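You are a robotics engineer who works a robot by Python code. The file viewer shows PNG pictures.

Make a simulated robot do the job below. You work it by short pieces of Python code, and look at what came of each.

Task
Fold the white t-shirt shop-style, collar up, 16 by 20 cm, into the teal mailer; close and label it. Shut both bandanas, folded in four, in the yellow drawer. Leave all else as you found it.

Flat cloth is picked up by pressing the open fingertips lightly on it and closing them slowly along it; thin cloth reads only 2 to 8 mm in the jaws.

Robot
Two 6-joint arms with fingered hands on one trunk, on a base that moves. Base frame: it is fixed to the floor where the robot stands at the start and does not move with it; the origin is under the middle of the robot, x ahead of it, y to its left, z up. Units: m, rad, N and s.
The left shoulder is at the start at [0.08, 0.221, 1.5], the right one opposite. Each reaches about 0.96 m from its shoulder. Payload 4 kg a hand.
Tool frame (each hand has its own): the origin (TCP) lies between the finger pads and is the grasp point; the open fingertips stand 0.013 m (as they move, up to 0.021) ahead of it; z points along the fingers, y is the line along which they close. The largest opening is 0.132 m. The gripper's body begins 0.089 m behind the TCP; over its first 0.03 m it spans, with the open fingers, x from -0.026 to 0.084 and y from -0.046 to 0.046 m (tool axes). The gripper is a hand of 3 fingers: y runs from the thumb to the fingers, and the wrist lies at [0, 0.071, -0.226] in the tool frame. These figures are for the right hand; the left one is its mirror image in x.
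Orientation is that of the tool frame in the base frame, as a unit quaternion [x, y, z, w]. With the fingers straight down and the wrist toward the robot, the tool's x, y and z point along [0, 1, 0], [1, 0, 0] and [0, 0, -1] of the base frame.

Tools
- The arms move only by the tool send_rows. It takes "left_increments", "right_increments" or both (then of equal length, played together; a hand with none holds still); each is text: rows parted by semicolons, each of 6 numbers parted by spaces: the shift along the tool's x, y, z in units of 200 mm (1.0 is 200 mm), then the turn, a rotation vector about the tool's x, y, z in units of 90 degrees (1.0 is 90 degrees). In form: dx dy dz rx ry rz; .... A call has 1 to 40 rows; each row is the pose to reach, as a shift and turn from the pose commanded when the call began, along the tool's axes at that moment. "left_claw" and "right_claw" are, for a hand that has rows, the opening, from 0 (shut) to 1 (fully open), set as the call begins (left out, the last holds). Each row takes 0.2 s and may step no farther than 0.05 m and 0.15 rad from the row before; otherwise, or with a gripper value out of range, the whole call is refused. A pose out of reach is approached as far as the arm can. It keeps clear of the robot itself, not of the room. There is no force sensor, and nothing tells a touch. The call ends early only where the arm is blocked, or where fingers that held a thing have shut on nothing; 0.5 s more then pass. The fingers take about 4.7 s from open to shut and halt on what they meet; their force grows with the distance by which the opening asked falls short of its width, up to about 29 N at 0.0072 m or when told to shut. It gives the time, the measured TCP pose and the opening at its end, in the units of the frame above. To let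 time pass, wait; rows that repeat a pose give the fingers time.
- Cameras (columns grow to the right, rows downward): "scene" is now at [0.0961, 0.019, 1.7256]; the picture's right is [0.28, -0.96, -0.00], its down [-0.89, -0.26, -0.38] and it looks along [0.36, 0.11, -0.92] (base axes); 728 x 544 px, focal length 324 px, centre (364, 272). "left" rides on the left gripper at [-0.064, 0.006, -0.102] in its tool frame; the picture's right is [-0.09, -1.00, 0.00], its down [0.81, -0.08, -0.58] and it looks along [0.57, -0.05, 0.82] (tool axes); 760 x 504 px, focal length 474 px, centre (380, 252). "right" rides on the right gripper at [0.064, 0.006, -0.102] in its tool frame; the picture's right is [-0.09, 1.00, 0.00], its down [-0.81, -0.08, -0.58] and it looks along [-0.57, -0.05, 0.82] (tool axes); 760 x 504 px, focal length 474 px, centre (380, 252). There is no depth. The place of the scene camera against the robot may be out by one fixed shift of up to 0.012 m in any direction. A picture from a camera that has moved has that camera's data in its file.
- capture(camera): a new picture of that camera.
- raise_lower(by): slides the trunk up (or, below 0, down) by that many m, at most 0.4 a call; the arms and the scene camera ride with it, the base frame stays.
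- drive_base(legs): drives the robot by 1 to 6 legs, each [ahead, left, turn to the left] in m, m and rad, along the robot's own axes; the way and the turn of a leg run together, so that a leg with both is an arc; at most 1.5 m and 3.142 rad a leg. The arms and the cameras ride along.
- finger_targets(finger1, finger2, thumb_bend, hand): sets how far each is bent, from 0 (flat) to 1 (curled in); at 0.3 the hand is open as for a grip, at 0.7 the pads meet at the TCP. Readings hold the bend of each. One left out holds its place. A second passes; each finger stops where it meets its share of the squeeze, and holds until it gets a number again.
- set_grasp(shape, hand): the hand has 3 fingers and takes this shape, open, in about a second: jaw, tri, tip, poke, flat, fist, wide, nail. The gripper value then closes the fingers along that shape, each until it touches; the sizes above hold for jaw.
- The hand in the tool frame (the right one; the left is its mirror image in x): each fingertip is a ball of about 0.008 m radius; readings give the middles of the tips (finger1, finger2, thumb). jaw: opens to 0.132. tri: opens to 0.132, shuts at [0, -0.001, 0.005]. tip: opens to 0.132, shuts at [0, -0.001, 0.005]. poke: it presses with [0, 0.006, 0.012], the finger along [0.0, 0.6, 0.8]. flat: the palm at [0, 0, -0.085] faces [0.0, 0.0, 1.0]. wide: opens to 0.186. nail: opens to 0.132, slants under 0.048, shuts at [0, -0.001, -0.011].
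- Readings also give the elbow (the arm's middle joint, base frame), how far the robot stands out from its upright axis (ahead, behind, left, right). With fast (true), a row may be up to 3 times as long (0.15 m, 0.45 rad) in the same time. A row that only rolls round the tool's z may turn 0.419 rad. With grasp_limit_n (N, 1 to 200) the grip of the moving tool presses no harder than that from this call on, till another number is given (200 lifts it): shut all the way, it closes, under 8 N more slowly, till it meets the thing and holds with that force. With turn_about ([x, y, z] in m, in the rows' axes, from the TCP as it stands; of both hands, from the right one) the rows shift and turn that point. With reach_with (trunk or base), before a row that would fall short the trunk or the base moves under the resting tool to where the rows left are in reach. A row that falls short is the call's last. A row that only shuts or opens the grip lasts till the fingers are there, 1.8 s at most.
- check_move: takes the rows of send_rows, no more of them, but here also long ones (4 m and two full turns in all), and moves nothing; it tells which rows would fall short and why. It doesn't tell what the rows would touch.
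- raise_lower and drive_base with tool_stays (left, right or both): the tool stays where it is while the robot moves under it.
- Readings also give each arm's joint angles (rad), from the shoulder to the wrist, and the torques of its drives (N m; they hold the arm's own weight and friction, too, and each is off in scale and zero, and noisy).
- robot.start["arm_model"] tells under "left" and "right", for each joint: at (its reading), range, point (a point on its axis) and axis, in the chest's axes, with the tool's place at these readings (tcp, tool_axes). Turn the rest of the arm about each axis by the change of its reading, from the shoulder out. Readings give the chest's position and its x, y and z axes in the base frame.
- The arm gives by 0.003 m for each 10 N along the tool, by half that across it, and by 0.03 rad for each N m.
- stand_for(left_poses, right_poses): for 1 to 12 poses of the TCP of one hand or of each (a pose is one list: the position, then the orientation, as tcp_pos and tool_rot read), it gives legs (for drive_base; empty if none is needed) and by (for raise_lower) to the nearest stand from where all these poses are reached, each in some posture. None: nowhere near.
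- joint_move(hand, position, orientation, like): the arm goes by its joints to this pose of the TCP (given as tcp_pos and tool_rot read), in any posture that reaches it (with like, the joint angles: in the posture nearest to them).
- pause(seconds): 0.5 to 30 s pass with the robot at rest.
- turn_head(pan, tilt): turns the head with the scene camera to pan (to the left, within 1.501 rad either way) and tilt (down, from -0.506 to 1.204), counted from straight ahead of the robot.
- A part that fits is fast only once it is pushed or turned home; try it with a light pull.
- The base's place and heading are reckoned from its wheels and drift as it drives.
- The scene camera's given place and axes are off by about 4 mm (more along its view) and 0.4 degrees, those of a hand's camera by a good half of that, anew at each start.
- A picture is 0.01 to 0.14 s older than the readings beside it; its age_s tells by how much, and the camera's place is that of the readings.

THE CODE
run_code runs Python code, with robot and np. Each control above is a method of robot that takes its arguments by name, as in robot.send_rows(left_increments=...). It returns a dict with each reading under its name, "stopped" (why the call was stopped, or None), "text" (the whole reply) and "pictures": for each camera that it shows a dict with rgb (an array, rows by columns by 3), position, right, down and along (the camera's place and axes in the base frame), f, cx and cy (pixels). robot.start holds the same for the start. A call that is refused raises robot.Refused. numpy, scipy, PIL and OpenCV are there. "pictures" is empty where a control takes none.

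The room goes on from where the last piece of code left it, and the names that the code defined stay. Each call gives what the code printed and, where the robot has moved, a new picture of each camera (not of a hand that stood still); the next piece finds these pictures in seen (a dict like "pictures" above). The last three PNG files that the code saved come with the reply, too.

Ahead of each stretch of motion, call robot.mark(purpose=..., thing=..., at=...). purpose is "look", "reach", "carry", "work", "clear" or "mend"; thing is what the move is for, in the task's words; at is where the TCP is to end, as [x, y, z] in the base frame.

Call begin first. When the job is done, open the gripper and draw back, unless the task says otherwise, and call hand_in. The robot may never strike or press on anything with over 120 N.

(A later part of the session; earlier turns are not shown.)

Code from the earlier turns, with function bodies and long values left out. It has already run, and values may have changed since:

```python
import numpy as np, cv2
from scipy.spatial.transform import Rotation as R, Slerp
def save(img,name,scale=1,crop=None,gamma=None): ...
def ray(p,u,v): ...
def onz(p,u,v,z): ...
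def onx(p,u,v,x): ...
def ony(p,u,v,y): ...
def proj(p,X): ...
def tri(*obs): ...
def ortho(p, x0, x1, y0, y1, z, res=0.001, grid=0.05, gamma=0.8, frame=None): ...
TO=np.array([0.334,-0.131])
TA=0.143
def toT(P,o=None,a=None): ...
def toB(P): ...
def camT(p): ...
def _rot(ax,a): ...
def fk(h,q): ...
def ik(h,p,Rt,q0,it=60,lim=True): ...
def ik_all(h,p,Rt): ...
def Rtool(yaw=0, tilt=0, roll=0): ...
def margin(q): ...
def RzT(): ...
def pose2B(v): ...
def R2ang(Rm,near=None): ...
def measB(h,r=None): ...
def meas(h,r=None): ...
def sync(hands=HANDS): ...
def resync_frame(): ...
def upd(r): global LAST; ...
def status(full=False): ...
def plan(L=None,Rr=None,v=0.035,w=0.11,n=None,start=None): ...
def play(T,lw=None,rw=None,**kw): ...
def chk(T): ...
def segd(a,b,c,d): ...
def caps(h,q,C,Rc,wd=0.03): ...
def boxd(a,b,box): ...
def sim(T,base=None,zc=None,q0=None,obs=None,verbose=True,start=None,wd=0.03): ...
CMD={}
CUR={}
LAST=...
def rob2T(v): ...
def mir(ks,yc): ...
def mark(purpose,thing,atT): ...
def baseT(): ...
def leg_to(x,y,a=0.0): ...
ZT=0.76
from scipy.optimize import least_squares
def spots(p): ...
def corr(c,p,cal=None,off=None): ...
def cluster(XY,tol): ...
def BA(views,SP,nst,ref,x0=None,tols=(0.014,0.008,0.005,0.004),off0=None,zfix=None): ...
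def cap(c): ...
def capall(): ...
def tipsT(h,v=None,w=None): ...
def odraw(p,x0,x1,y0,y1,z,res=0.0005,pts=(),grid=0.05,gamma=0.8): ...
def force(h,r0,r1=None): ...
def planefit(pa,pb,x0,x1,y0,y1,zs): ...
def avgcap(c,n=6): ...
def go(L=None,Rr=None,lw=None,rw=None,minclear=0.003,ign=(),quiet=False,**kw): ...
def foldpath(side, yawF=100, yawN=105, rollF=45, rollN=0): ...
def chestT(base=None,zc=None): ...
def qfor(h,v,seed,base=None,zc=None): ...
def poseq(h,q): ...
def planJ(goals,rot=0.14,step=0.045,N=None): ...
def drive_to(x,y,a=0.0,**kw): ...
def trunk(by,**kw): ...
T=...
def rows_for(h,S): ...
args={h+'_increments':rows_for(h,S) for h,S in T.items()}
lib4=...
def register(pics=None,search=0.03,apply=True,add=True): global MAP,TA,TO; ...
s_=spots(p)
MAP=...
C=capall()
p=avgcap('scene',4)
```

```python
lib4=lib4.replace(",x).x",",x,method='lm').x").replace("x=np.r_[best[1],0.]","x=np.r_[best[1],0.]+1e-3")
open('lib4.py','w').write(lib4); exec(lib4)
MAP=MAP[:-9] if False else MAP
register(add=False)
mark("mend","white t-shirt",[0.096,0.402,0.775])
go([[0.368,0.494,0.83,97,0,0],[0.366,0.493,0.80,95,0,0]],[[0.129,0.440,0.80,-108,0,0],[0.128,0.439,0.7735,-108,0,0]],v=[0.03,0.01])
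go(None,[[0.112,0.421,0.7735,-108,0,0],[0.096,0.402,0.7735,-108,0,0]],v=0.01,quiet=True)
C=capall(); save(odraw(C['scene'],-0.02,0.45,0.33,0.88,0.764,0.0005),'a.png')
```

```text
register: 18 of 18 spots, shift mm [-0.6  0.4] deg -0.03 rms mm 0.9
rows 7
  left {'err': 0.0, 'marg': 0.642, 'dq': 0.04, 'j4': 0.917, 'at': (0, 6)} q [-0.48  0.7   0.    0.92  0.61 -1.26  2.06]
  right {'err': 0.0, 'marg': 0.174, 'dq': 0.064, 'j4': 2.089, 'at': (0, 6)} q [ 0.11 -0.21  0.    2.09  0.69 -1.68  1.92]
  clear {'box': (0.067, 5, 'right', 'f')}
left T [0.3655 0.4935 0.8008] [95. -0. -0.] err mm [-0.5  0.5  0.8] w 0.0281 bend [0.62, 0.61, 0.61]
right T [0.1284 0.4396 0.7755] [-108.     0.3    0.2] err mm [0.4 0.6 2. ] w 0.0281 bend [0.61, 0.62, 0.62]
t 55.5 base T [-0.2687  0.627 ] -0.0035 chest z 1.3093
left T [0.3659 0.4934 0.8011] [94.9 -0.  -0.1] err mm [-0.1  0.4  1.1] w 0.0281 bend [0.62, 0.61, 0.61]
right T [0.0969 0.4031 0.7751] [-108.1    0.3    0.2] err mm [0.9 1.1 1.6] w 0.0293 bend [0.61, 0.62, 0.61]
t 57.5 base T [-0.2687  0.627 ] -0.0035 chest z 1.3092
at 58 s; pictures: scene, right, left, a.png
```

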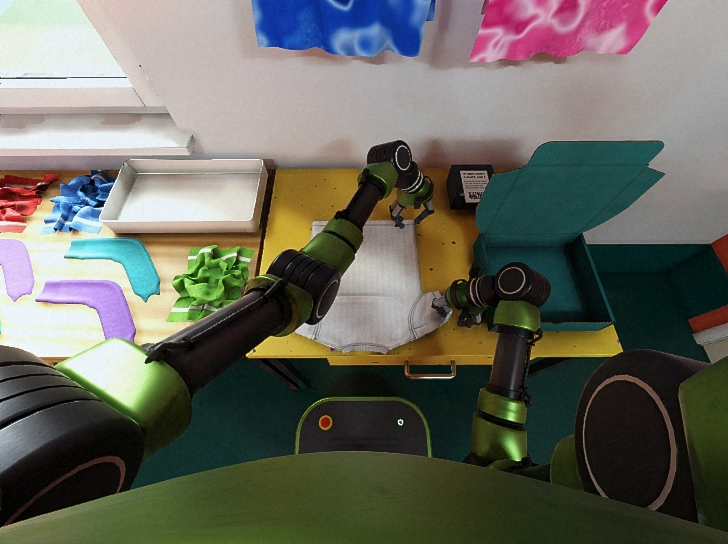

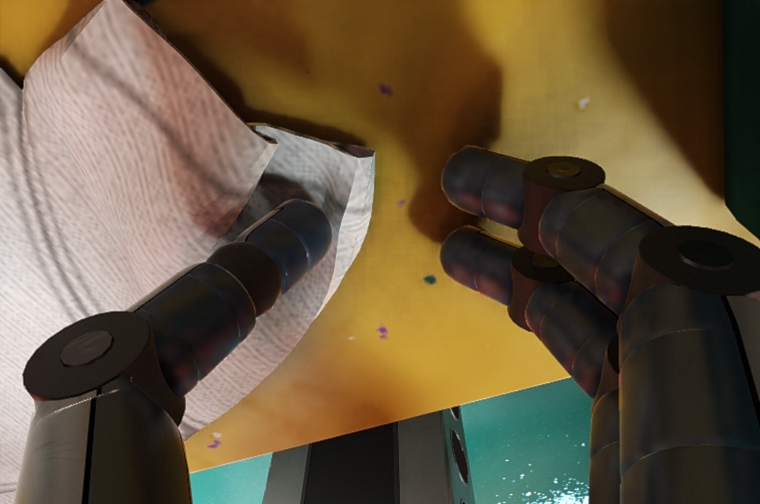

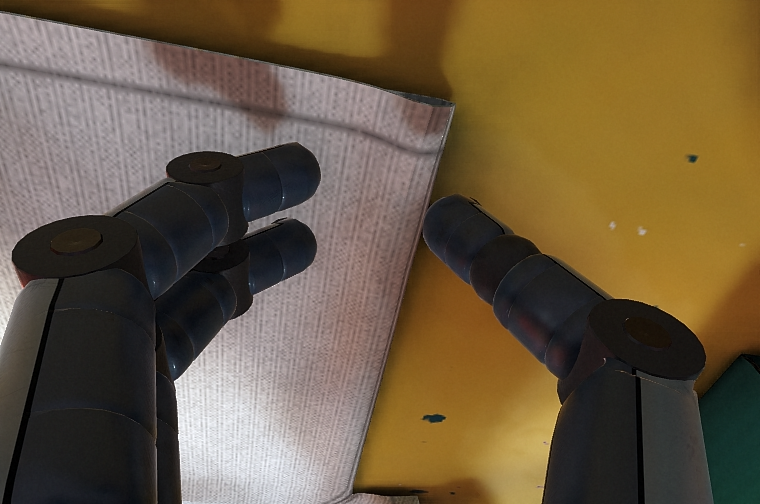

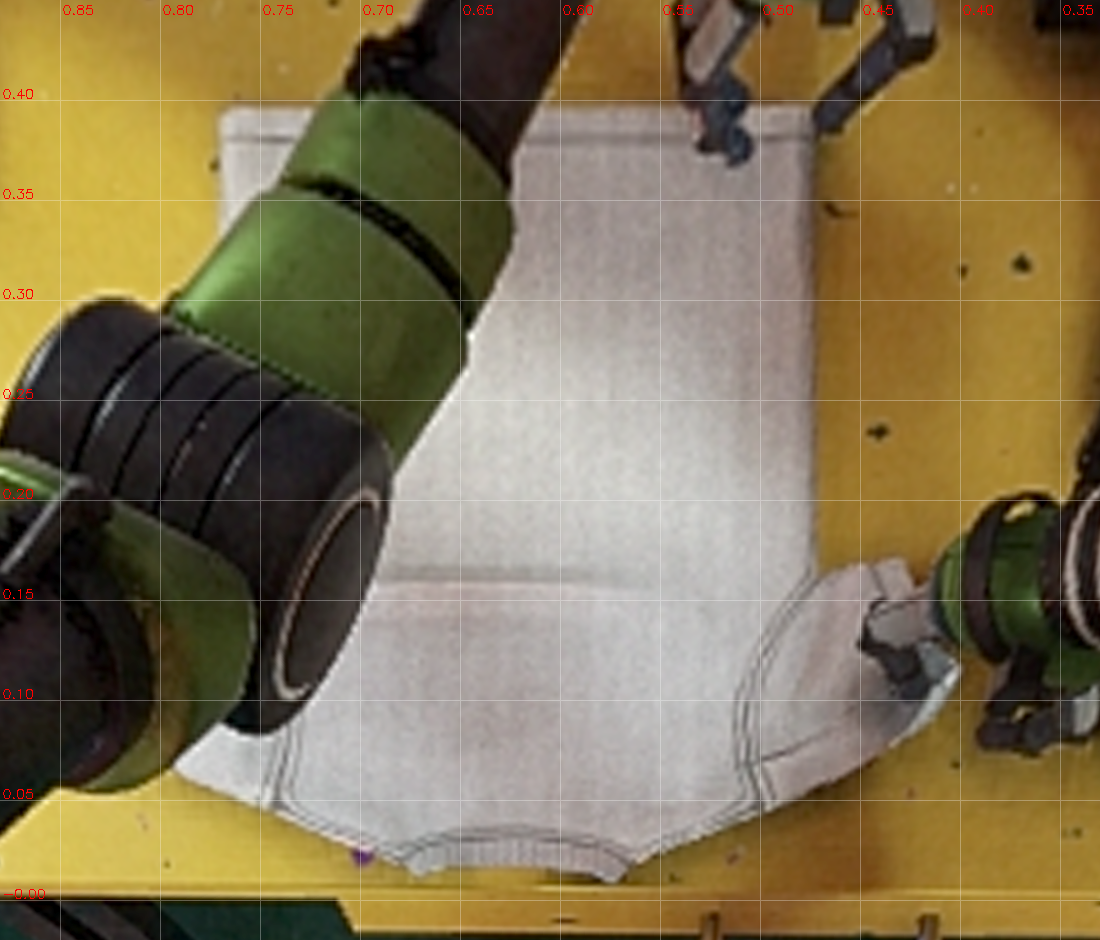

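```python
mark("reach","white t-shirt",[0.122,0.428,0.775])
go([[0.365,0.491,0.795,93,0,0],[0.365,0.490,0.785,92,0,0],[0.365,0.490,0.7725,92,0,0]],
   [[0.100,0.404,0.792,-106,0,0],[0.122,0.428,0.794,-100,0,0],[0.123,0.429,0.7725,-100,0,0]],v=[0.012,0.018,0.008])
C=capall(); save(np.hstack([C['left']['rgb'],C['right']['rgb']]),'a.png',1,None,0.7)
mark("work","white t-shirt",[0.123,0.429,0.775])
def hold(n=1,lw=None,rw=None,**kw):
    T={}
    if lw is not None: T['left']=np.tile(CUR['left'],(n,1))
    if rw is not None: T['right']=np.tile(CUR['right'],(n,1))
    r=play(T,lw=lw,rw=rw,**kw); status(); return r
hold(2,lw=0,rw=0); status(True)
```

```text
rows 8
  left {'err': 0.0, 'marg': 0.743, 'dq': 0.027, 'j4': 0.784, 'at': (1, 6)} q [-0.48  0.73  0.    0.78  0.64 -1.21  1.95]
  right {'err': 0.0, 'marg': 0.164, 'dq': 0.063, 'j4': 2.072, 'at': (3, 6)} q [ 0.15 -0.2   0.    2.07  0.72 -1.79  1.79]
  clear {'box': (0.031, 0, 'right', 'f')}
left T [0.3651 0.4906 0.7755] [92.1  0.   0.1] err mm [0.1 0.6 3. ] w 0.0283 bend [0.62, 0.62, 0.61]
right T [0.1226 0.4298 0.7754] [-100.2    0.2   -0. ] err mm [-0.4  0.8  2.9] w 0.0286 bend [0.61, 0.62, 0.62]
t 59.9 base T [-0.2687  0.627 ] -0.0035 chest z 1.3094
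left T [0.3652 0.4897 0.7756] [92.1  0.1 -0. ] err mm [ 0.2 -0.3  3.1] w 0.0 bend [0.72, 0.73, 0.7]
right T [0.123  0.4293 0.7749] [-100.3    0.3   -0.1] err mm [-0.   0.3  2.4] w 0.0 bend [0.71, 0.72, 0.72]
t 62.3 base T [-0.2687  0.6269] -0.0035 chest z 1.3092
left T [0.3652 0.4897 0.7756] [92.1  0.1 -0. ] err mm [ 0.2 -0.3  3.1] w 0.0 bend [0.72, 0.73, 0.7]
   q [-0.48, 0.737, 0.0, 0.785, 0.641, -1.204, 1.951] tau [0.34, 21.07, -1.57, 5.6, -0.18, -0.29, -0.3] tips [[-0.0116, 0.0021, 0.0051], [0.0122, 0.002, 0.0048], [0.0006, 0.0001, 0.0026]]
right T [0.123  0.4293 0.7749] [-100.3    0.3   -0.1] err mm [-0.   0.3  2.4] w 0.0 bend [0.71, 0.72, 0.72]
   q [0.154, -0.197, 0.0, 2.075, 0.717, -1.785, 1.785] tau [-0.84, 2.77, 2.58, 4.74, 0.36, 0.32, -0.15] tips [[0.0123, 0.0038, 0.0055], [-0.0115, 0.0033, 0.0039], [0.0006, -0.0077, 0.0036]]
t 62.3 base T [-0.2687  0.6269] -0.0035 chest z 1.3092
at 62 s; pictures: scene, right, left, a.png
```

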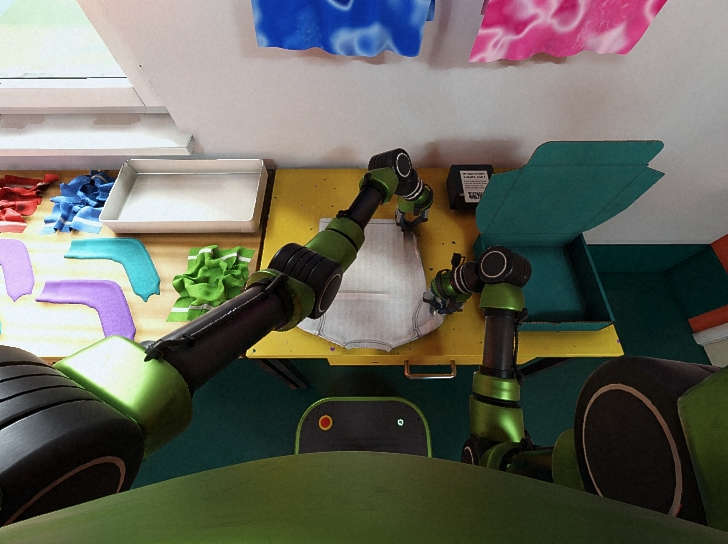

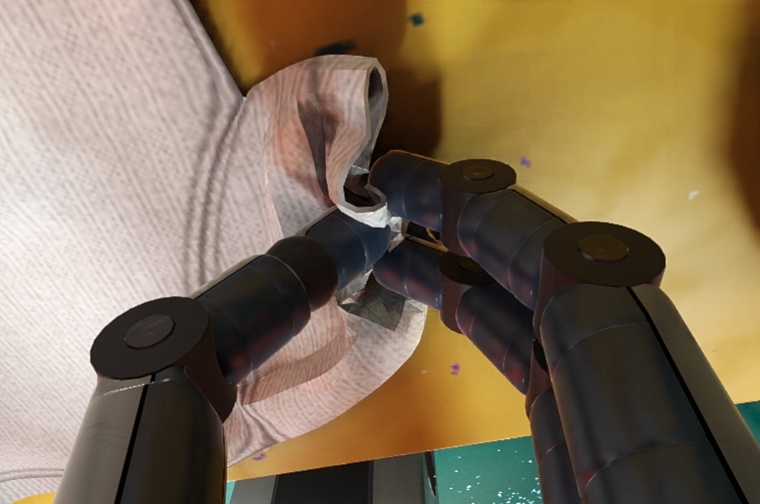

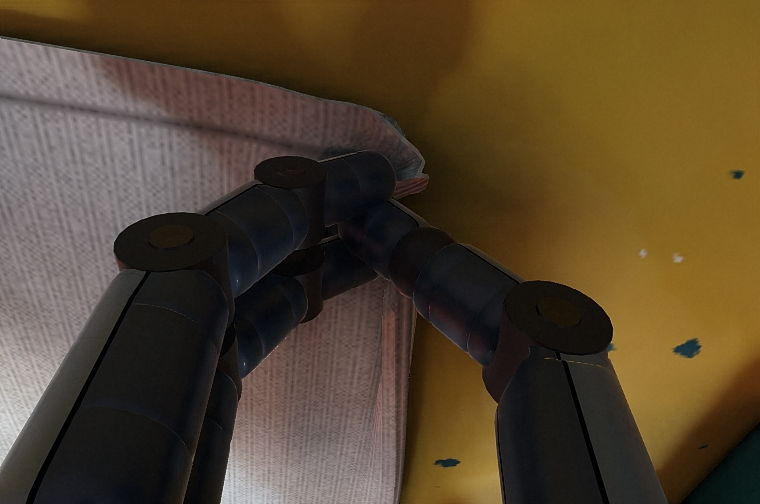

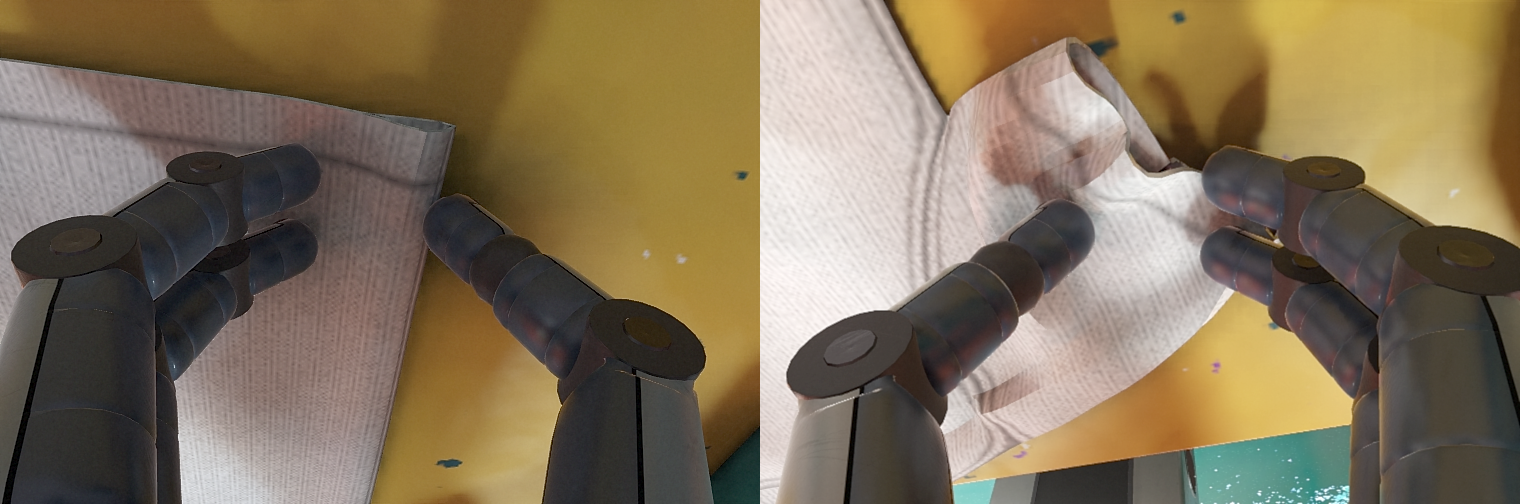

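```python
save(cap('left')['rgb'],'a.png',4,(230,80,530,380),0.5)
go([[0.365,0.494,0.795,92,0,0]],[[0.12,0.432,0.805,-100,0,0]],v=0.012,quiet=True); status(True)
C=capall(); save(C['left']['rgb'],'b.png',4,(230,80,530,380),0.5)
save(odraw(C['scene'],-0.02,0.45,0.33,0.88,0.764,0.0005),'c.png')
```

```text
left T [0.3644 0.4944 0.7955] [92.1  0.   0.1] err mm [-0.6  0.4  0.5] w 0.0 bend [0.73, 0.73, 0.71]
right T [0.1194 0.4324 0.805 ] [-100.3    0.1   -0.1] err mm [-0.6  0.4  0. ] w 0.0 bend [0.71, 0.72, 0.72]
t 63.7 base T [-0.2687  0.627 ] -0.0035 chest z 1.3092
left T [0.3644 0.4944 0.7955] [92.1  0.   0.1] err mm [-0.6  0.4  0.5] w 0.0 bend [0.73, 0.73, 0.71]
   q [-0.475, 0.712, 0.0, 0.888, 0.625, -1.272, 1.998] tau [-0.42, 23.12, -1.62, 6.51, 0.29, -0.16, -0.31] tips [[-0.0116, 0.0001, 0.0043], [0.0126, 0.0009, 0.0045], [-0.0001, 0.0008, 0.0014]]
right T [0.1194 0.4324 0.805 ] [-100.3    0.1   -0.1] err mm [-0.6  0.4  0. ] w 0.0 bend [0.71, 0.72, 0.72]
   q [0.143, -0.188, 0.0, 2.159, 0.73, -1.85, 1.855] tau [-0.83, 5.83, 2.41, 6.52, 0.89, 0.39, -0.11] tips [[0.0123, 0.0038, 0.0055], [-0.0115, 0.0033, 0.0039], [0.0006, -0.0077, 0.0036]]
t 63.7 base T [-0.2687  0.627 ] -0.0035 chest z 1.3092
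at 64 s; pictures: scene, right, left, a.png, b.png, c.png
```

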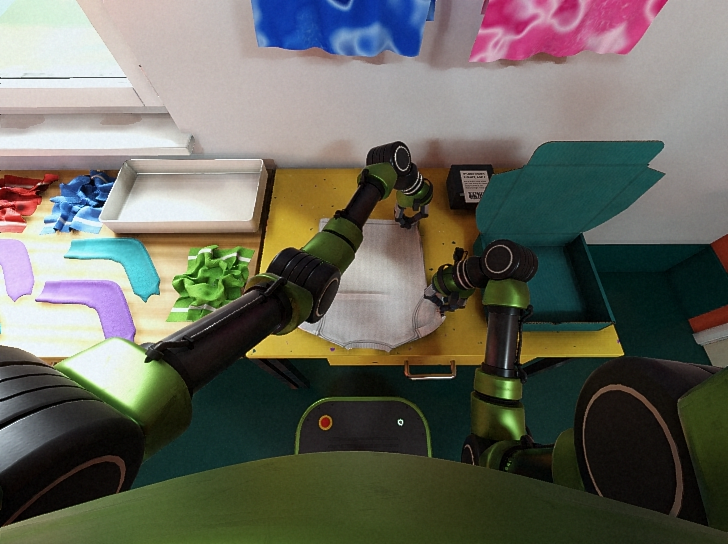

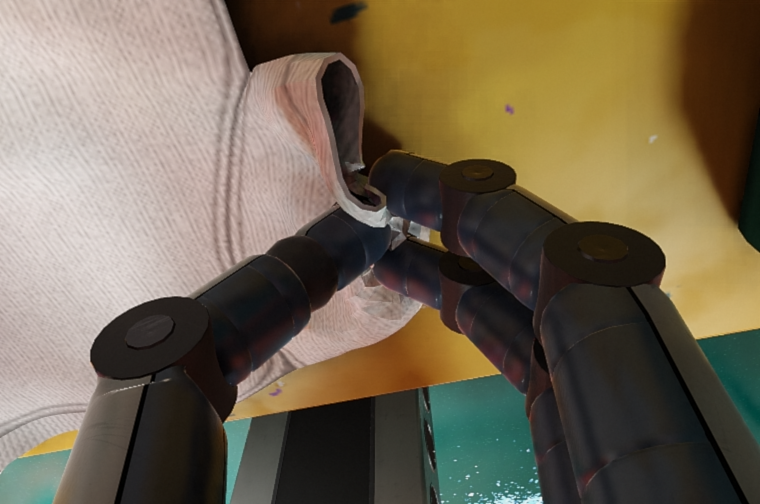

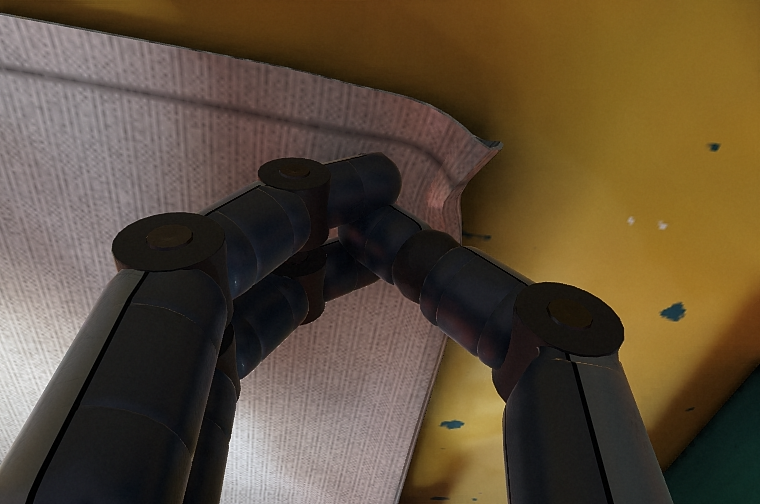

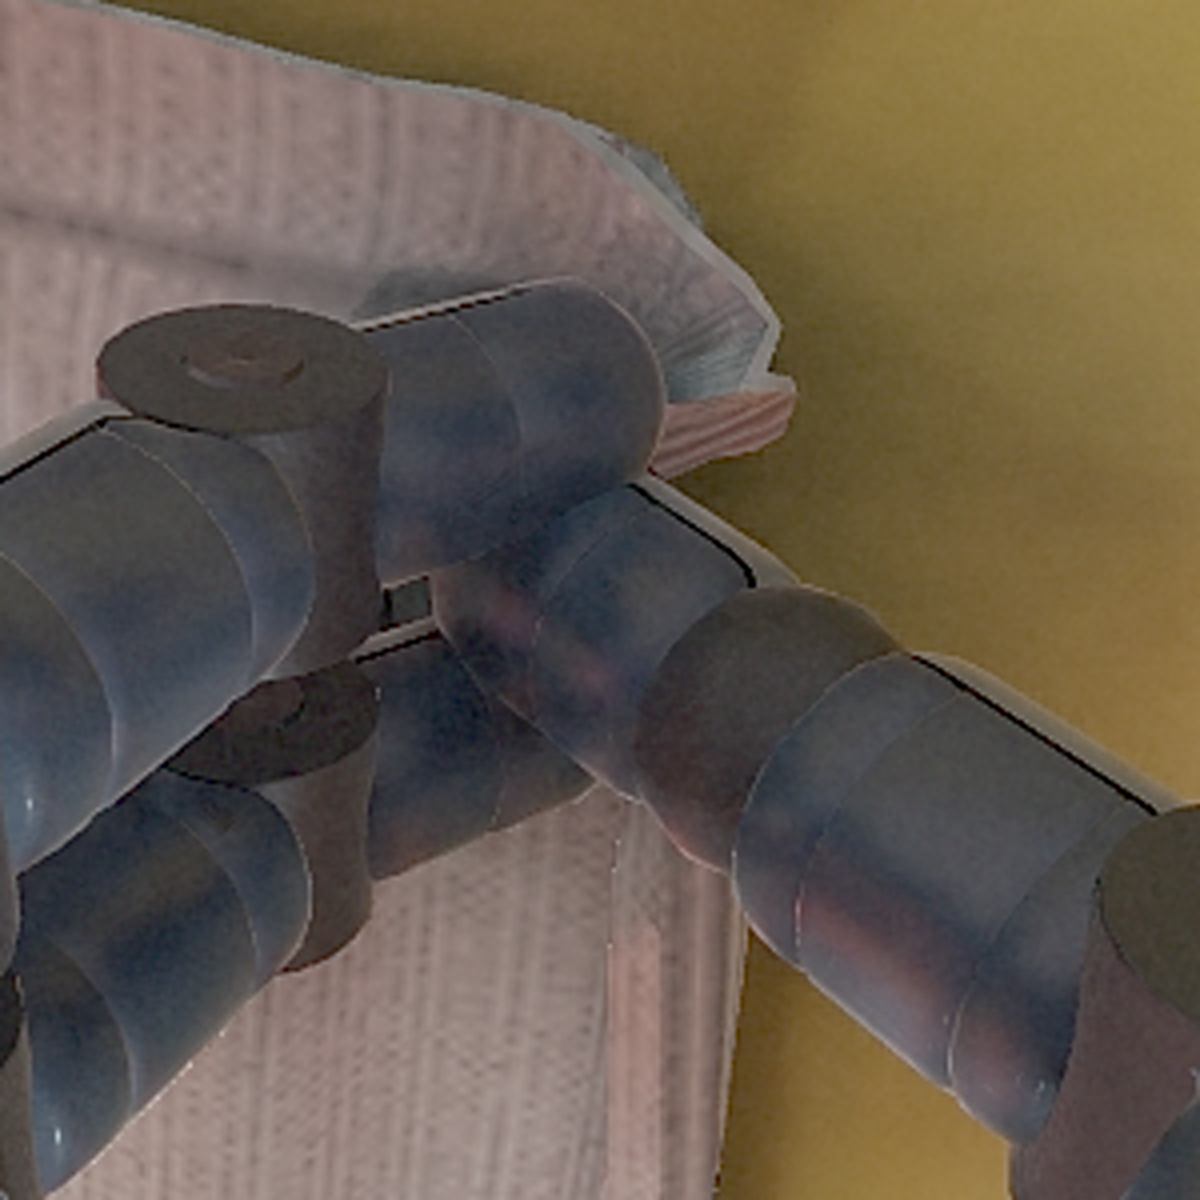

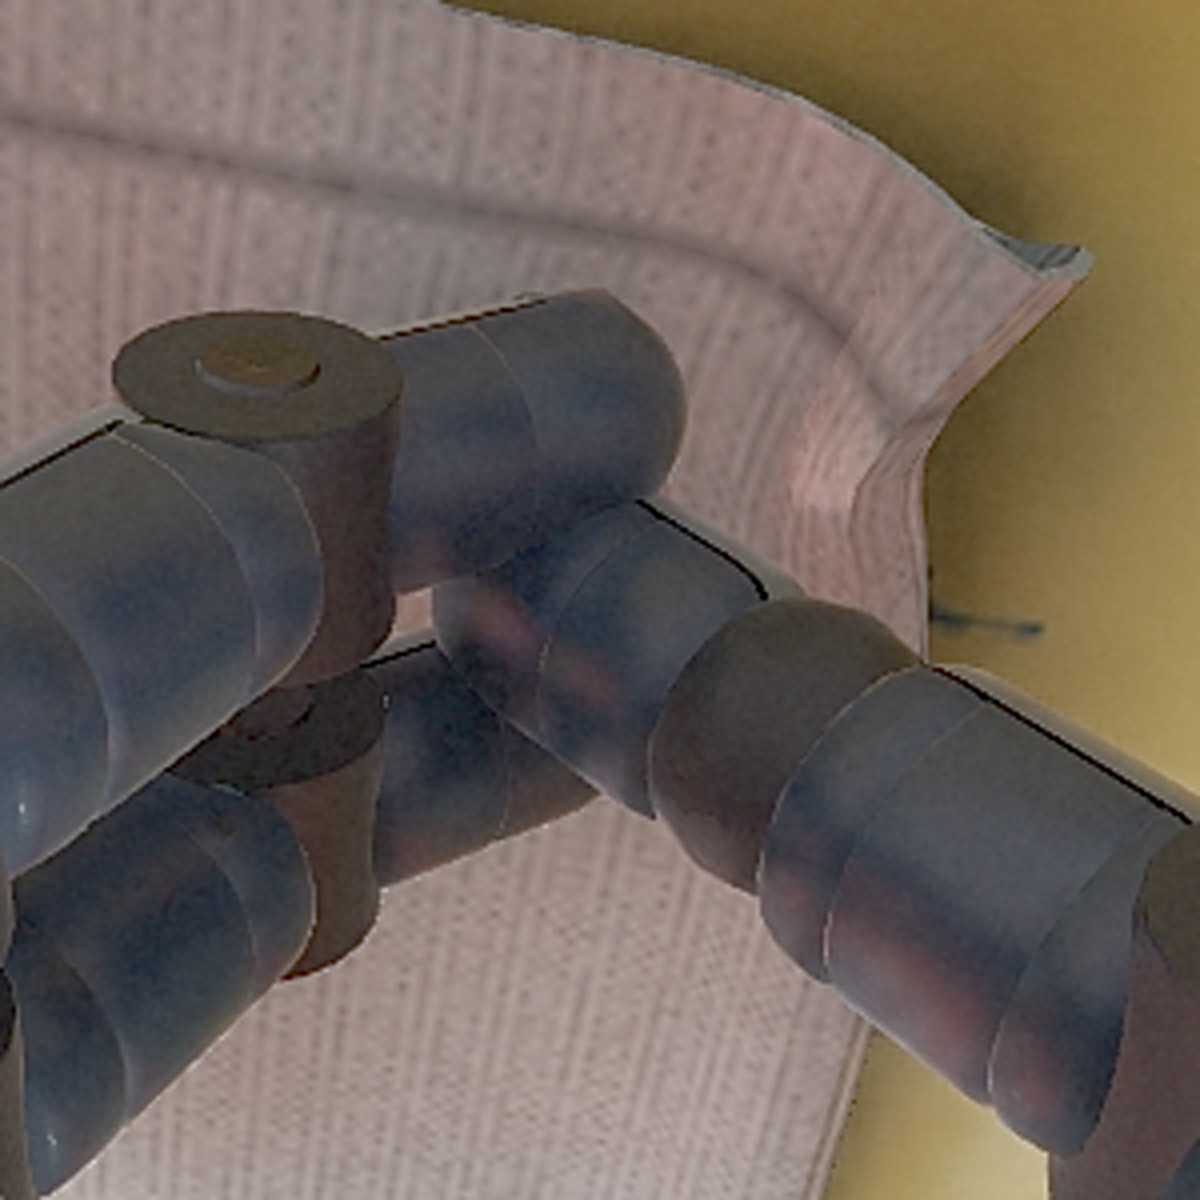

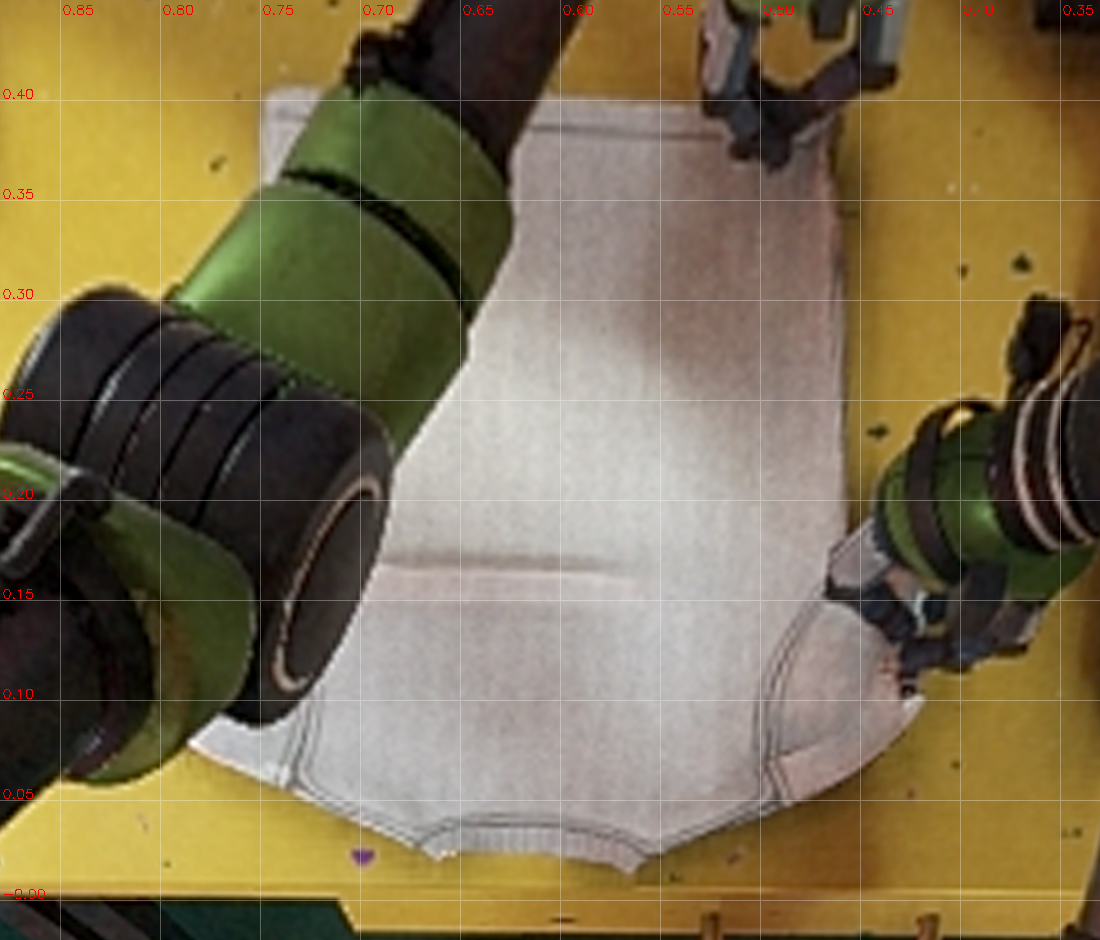

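```python
mark("mend","white t-shirt",[0.355,0.494,0.775])
go([[0.358,0.494,0.793,90,0,0]],None,lw=0.034,n=[4],quiet=True)
C=capall()
save(odraw(C['left'],0.26,0.42,0.42,0.58,0.765,0.0002,tipsT('left'),0.01,0.6),'a.png')
```

```text
left T [0.3579 0.4943 0.794 ] [90.  -0.1  0.2] err mm [-0.1  0.3  1. ] w 0.036 bend [0.59, 0.59, 0.59]
right T [0.1194 0.4323 0.8047] [-100.3    0.1   -0.1] err mm [-0.6  0.3 -0.3] w 0.0 bend [0.71, 0.72, 0.72]
t 65.7 base T [-0.2687  0.627 ] -0.0035 chest z 1.3092
at 66 s; pictures: scene, left, a.png
```

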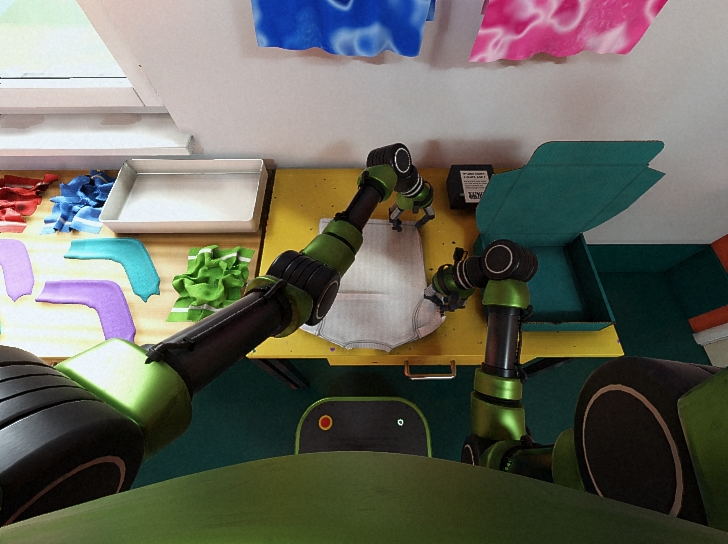

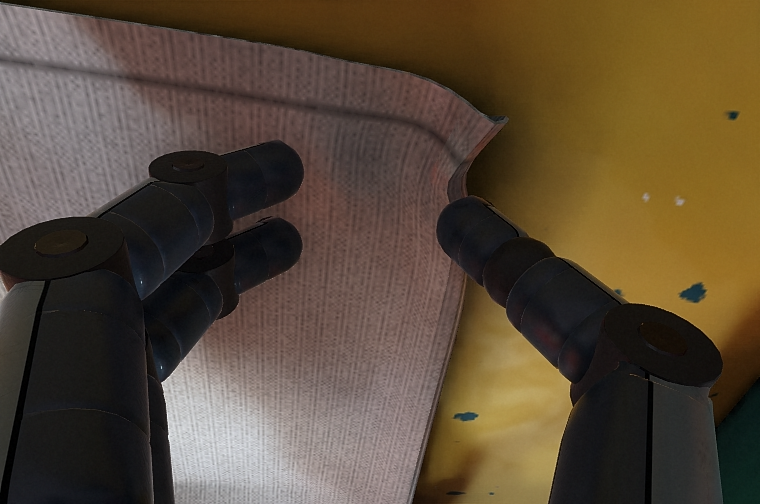

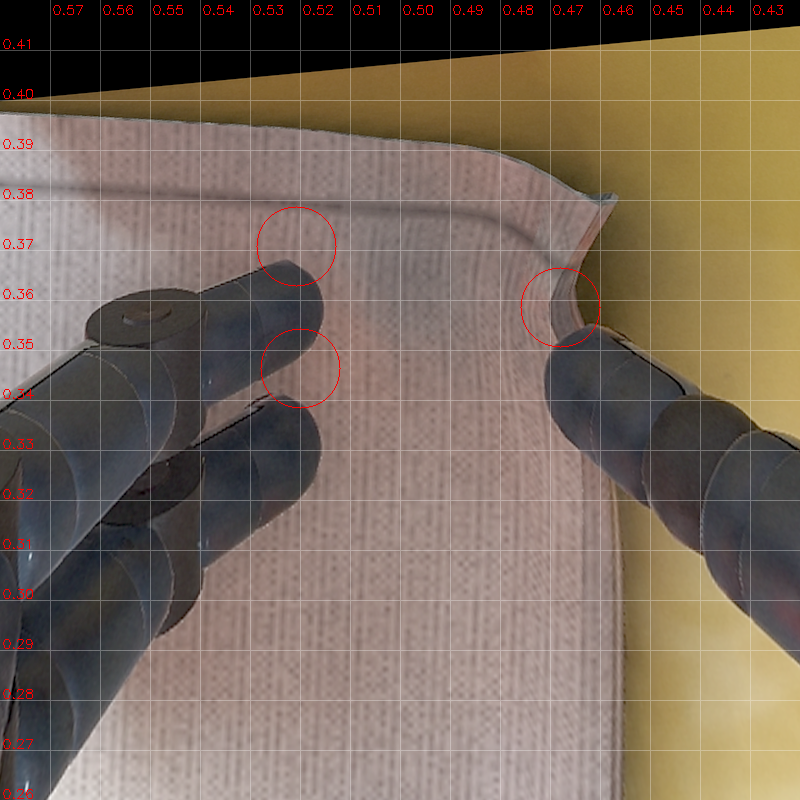

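```python
go([[0.343,0.492,0.785,89,0,0],[0.342,0.492,0.7728,89,0,0]],None,v=[0.015,0.008],quiet=True)
hold(2,lw=0); print(LAST['left_fingertips'])
C=capall(); save(C['left']['rgb'],'a.png',4,(230,80,530,380),0.5)
```

```text
left T [0.3423 0.492  0.7758] [89.1  0.2  0.2] err mm [0.3 0.  3. ] w 0.0336 bend [0.59, 0.59, 0.6]
right T [0.1192 0.4325 0.8048] [-100.3    0.1   -0.1] err mm [-0.8  0.5 -0.2] w 0.0 bend [0.71, 0.72, 0.72]
t 67.1 base T [-0.2687  0.627 ] -0.0035 chest z 1.3093
left T [0.3424 0.4914 0.7761] [89.1  0.2  0.1] err mm [ 0.4 -0.6  3.3] w 0.0 bend [0.71, 0.7, 0.7]
right T [0.1198 0.4319 0.8052] [-100.3    0.1   -0.1] err mm [-0.2 -0.1  0.2] w 0.0 bend [0.71, 0.72, 0.72]
t 69.5 base T [-0.2687  0.627 ] -0.0035 chest z 1.3092
[[-0.0112, 0.0057, 0.0049], [0.012, 0.0071, 0.006], [-0.0001, -0.0071, 0.0034]]
at 70 s; pictures: scene, left, a.png
```

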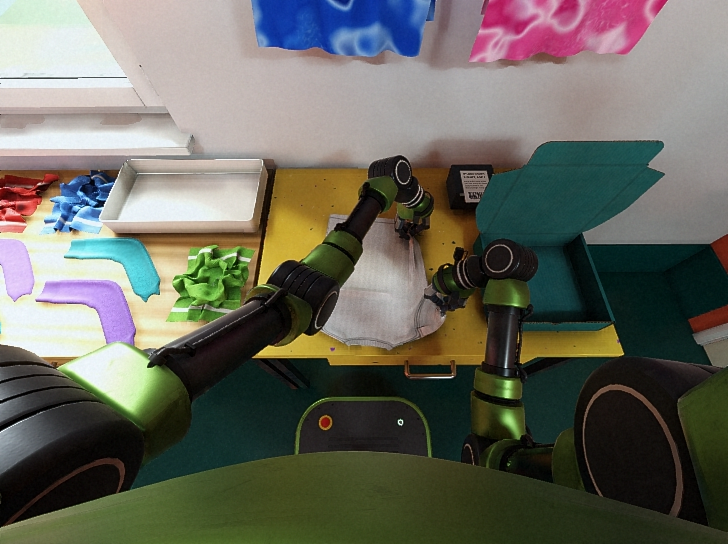

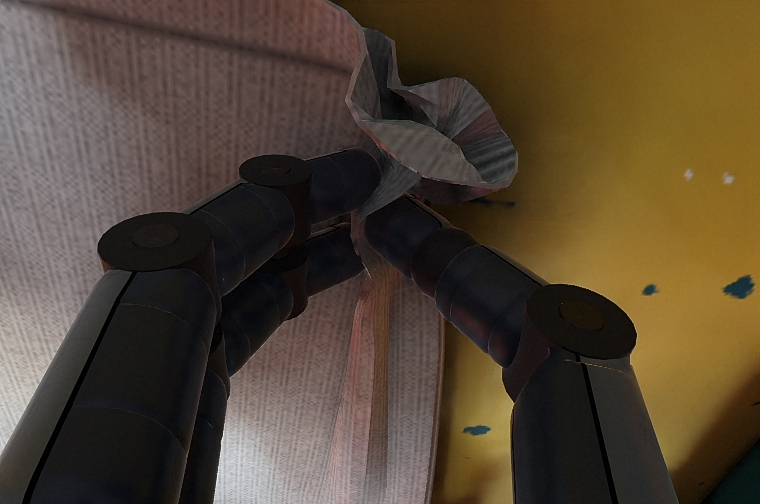

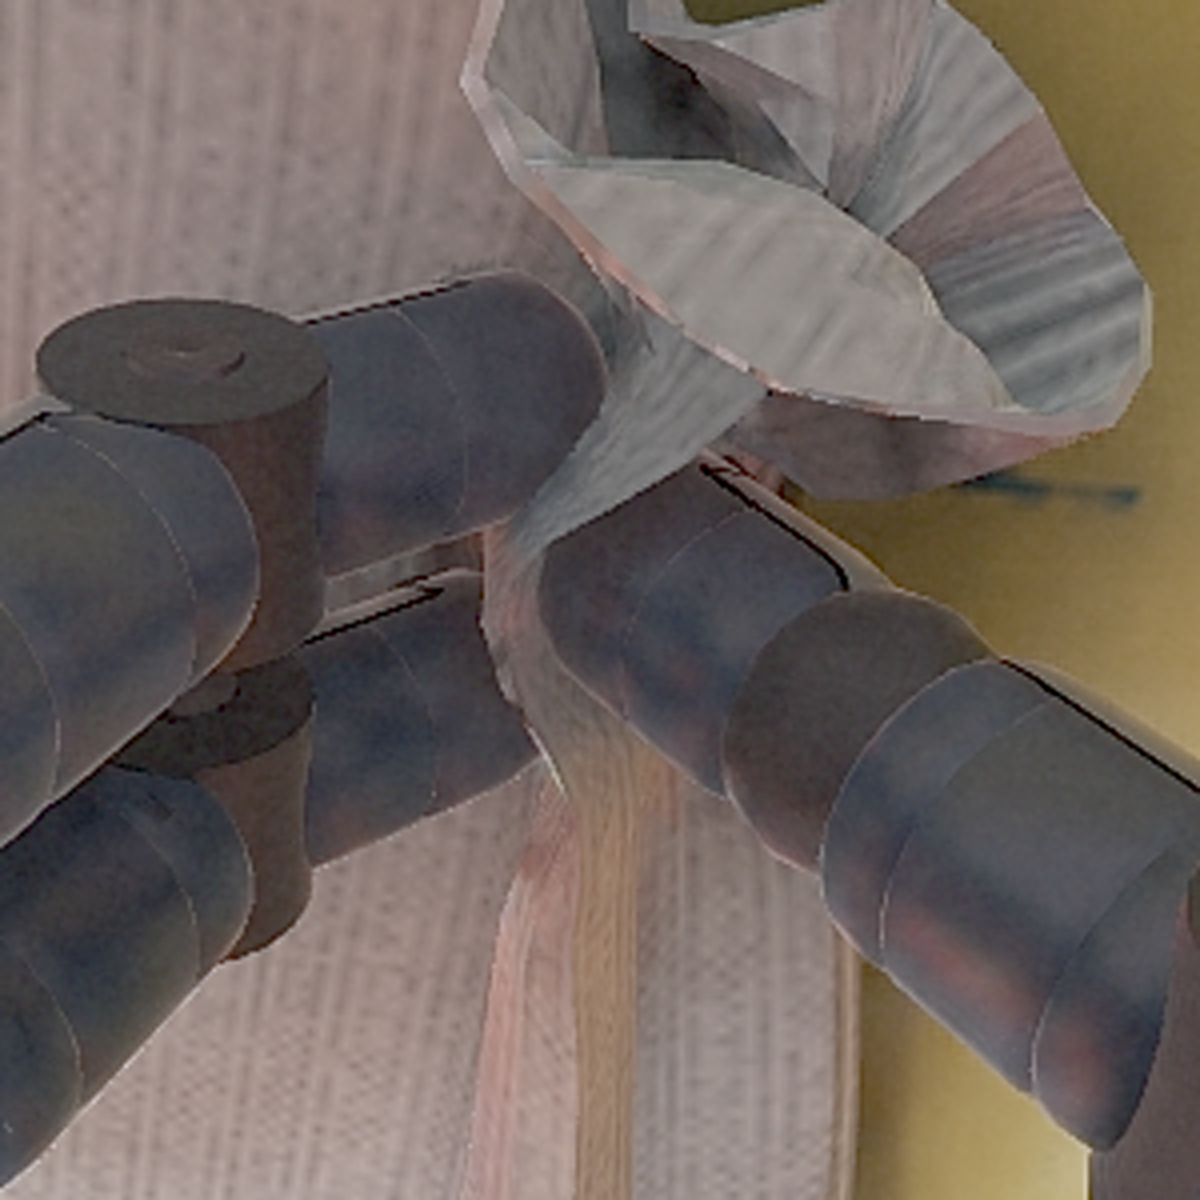

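```python
p=avgcap('scene',4)
save(odraw(p,-0.02,0.45,0.35,0.88,0.764,0.0004,(),0.02),'a.png')
save(odraw(cap('left'),0.0,0.45,0.38,0.8,0.764,0.0005,(),0.02,0.7),'b.png')
```

```text
at 70 s; pictures: a.png, b.png
```

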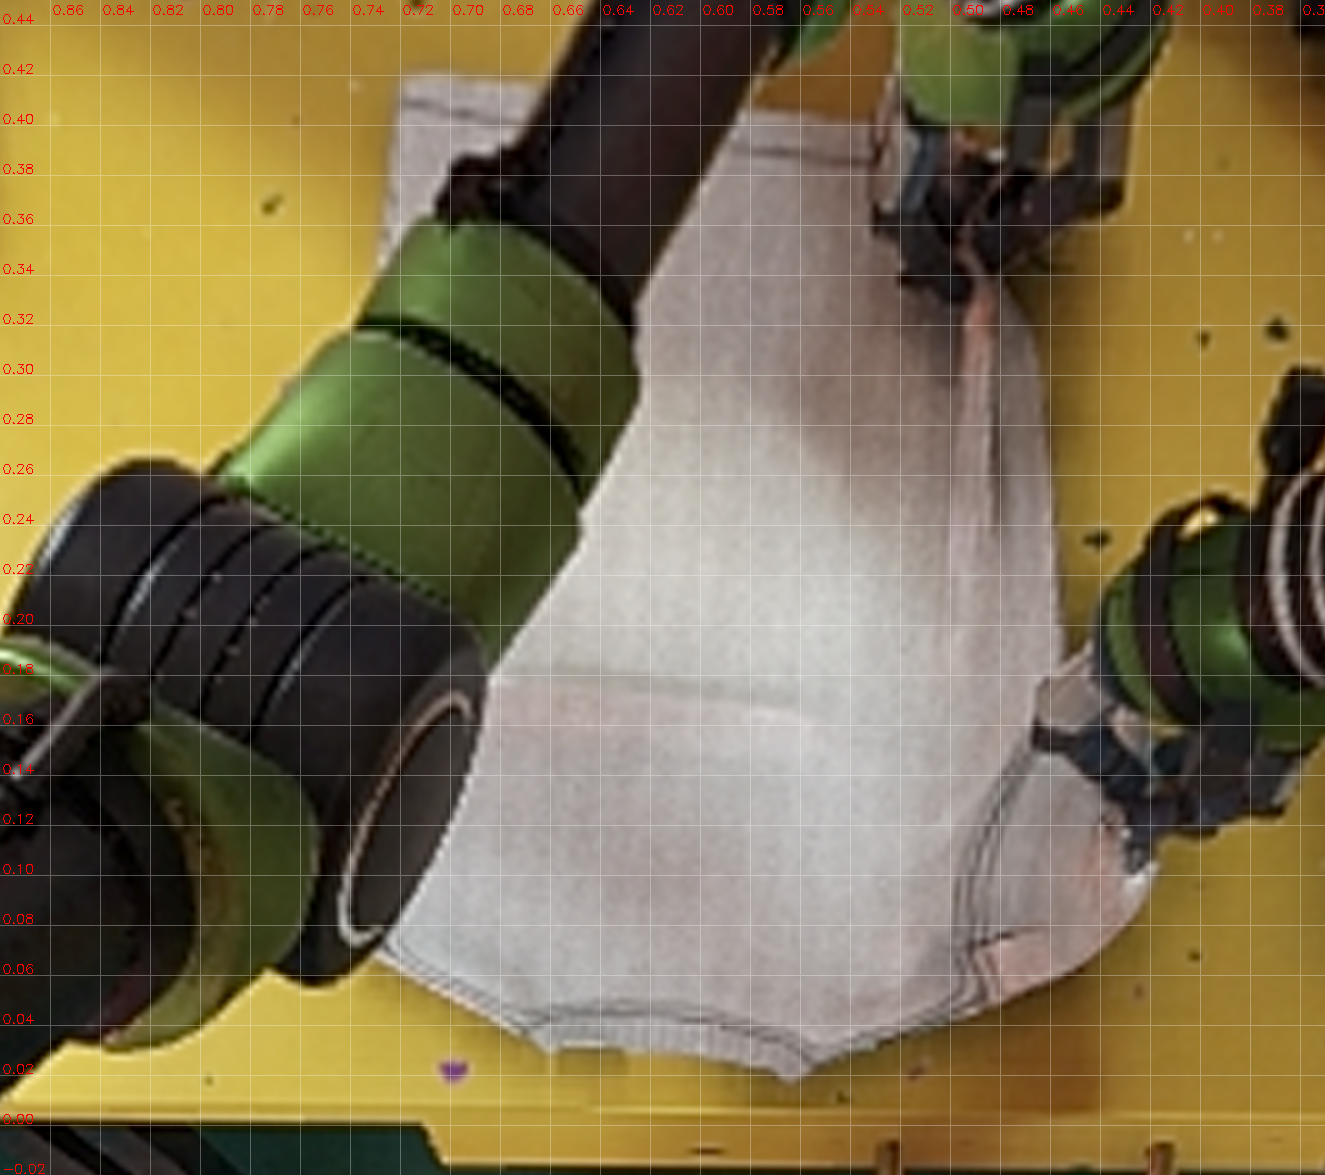

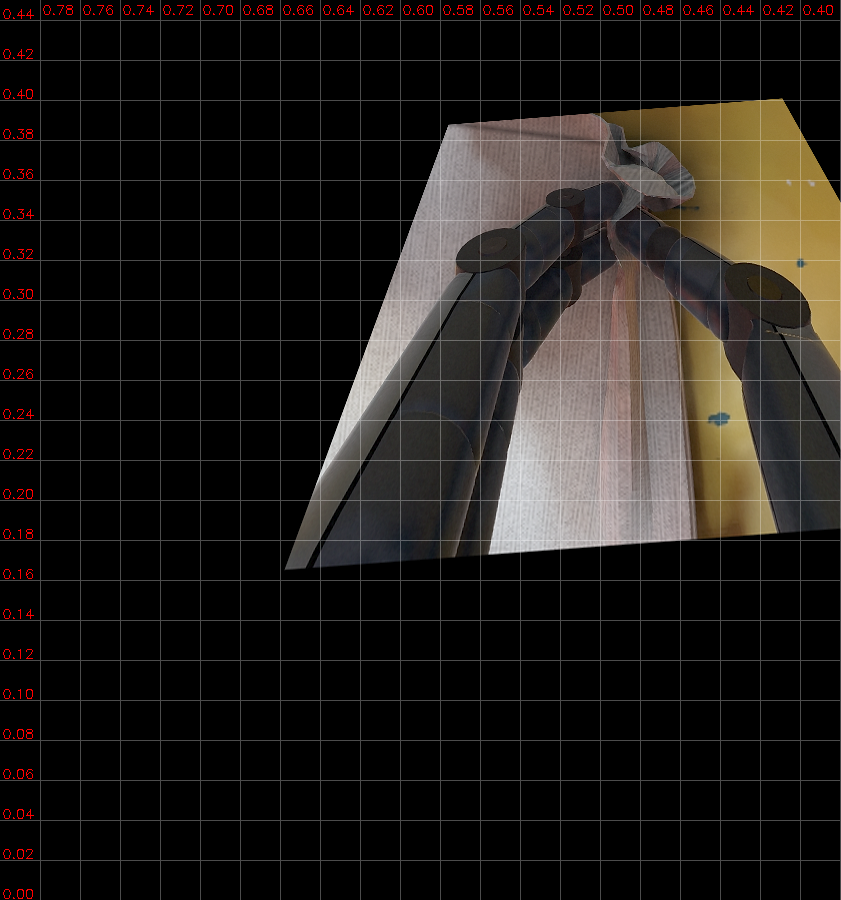

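```python
def SF(O,ang):
    a=np.radians(ang); u=np.array([np.cos(a),np.sin(a)]); n=np.array([-np.sin(a),np.cos(a)])
    return lambda U,N,z,yaw,tilt=0,roll=0:[*(np.array(O)+U*u+N*n),z,yaw,tilt,roll]
sf=SF((0.027,0.612),-6)
Lk=[sf(0.326,-0.090,0.792,88,0,-8),sf(0.326,-0.080,0.803,86,0,-25),sf(0.326,-0.065,0.802,85,0,-42),sf(0.326,-0.056,0.793,84,0,-55)]
Rk=[sf(0.111,-0.146,0.838,-103,0,0),sf(0.111,-0.075,0.862,-108,0,-6),sf(0.111,-0.012,0.835,-110,0,-14),sf(0.111,0.018,0.788,-110,0,-22)]
mark("work","white t-shirt",Rk[-1])
go(Lk,Rk,v=0.02,w=0.08)
C=capall(); p=avgcap('scene',4)
save(odraw(p,-0.02,0.45,0.35,0.88,0.764,0.0004,(),0.02),'a.png')
```

```text
rows 14
  left {'err': 0.0, 'marg': 0.516, 'dq': 0.103, 'j4': 0.645, 'at': (13, 6)} q [-0.18  0.58  0.    0.65  1.69 -1.49  1.14]
  right {'err': 0.0, 'marg': 0.142, 'dq': 0.095, 'j4': 1.905, 'at': (1, 6)} q [-0.67  0.04  0.    1.91  0.08 -1.6   2.55]
  clear {'arms': (0.033, 13, 'elbow', 'wrist'), 'table': (0.046, 13, 'left', 'wrist'), 'box': (0.072, 0, 'right', 'f')}
left T [0.3443 0.5223 0.7939] [ 84.1  -0.1 -55. ] err mm [-1.   0.1  0.9] w 0.0 bend [0.71, 0.7, 0.7]
right T [0.1389 0.6195 0.7879] [-110.2    0.2  -22.2] err mm [-0.3  1.2 -0.1] w 0.0 bend [0.71, 0.72, 0.72]
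t 73.8 base T [-0.2687  0.627 ] -0.0035 chest z 1.3092
at 74 s; pictures: scene, right, left, a.png
```

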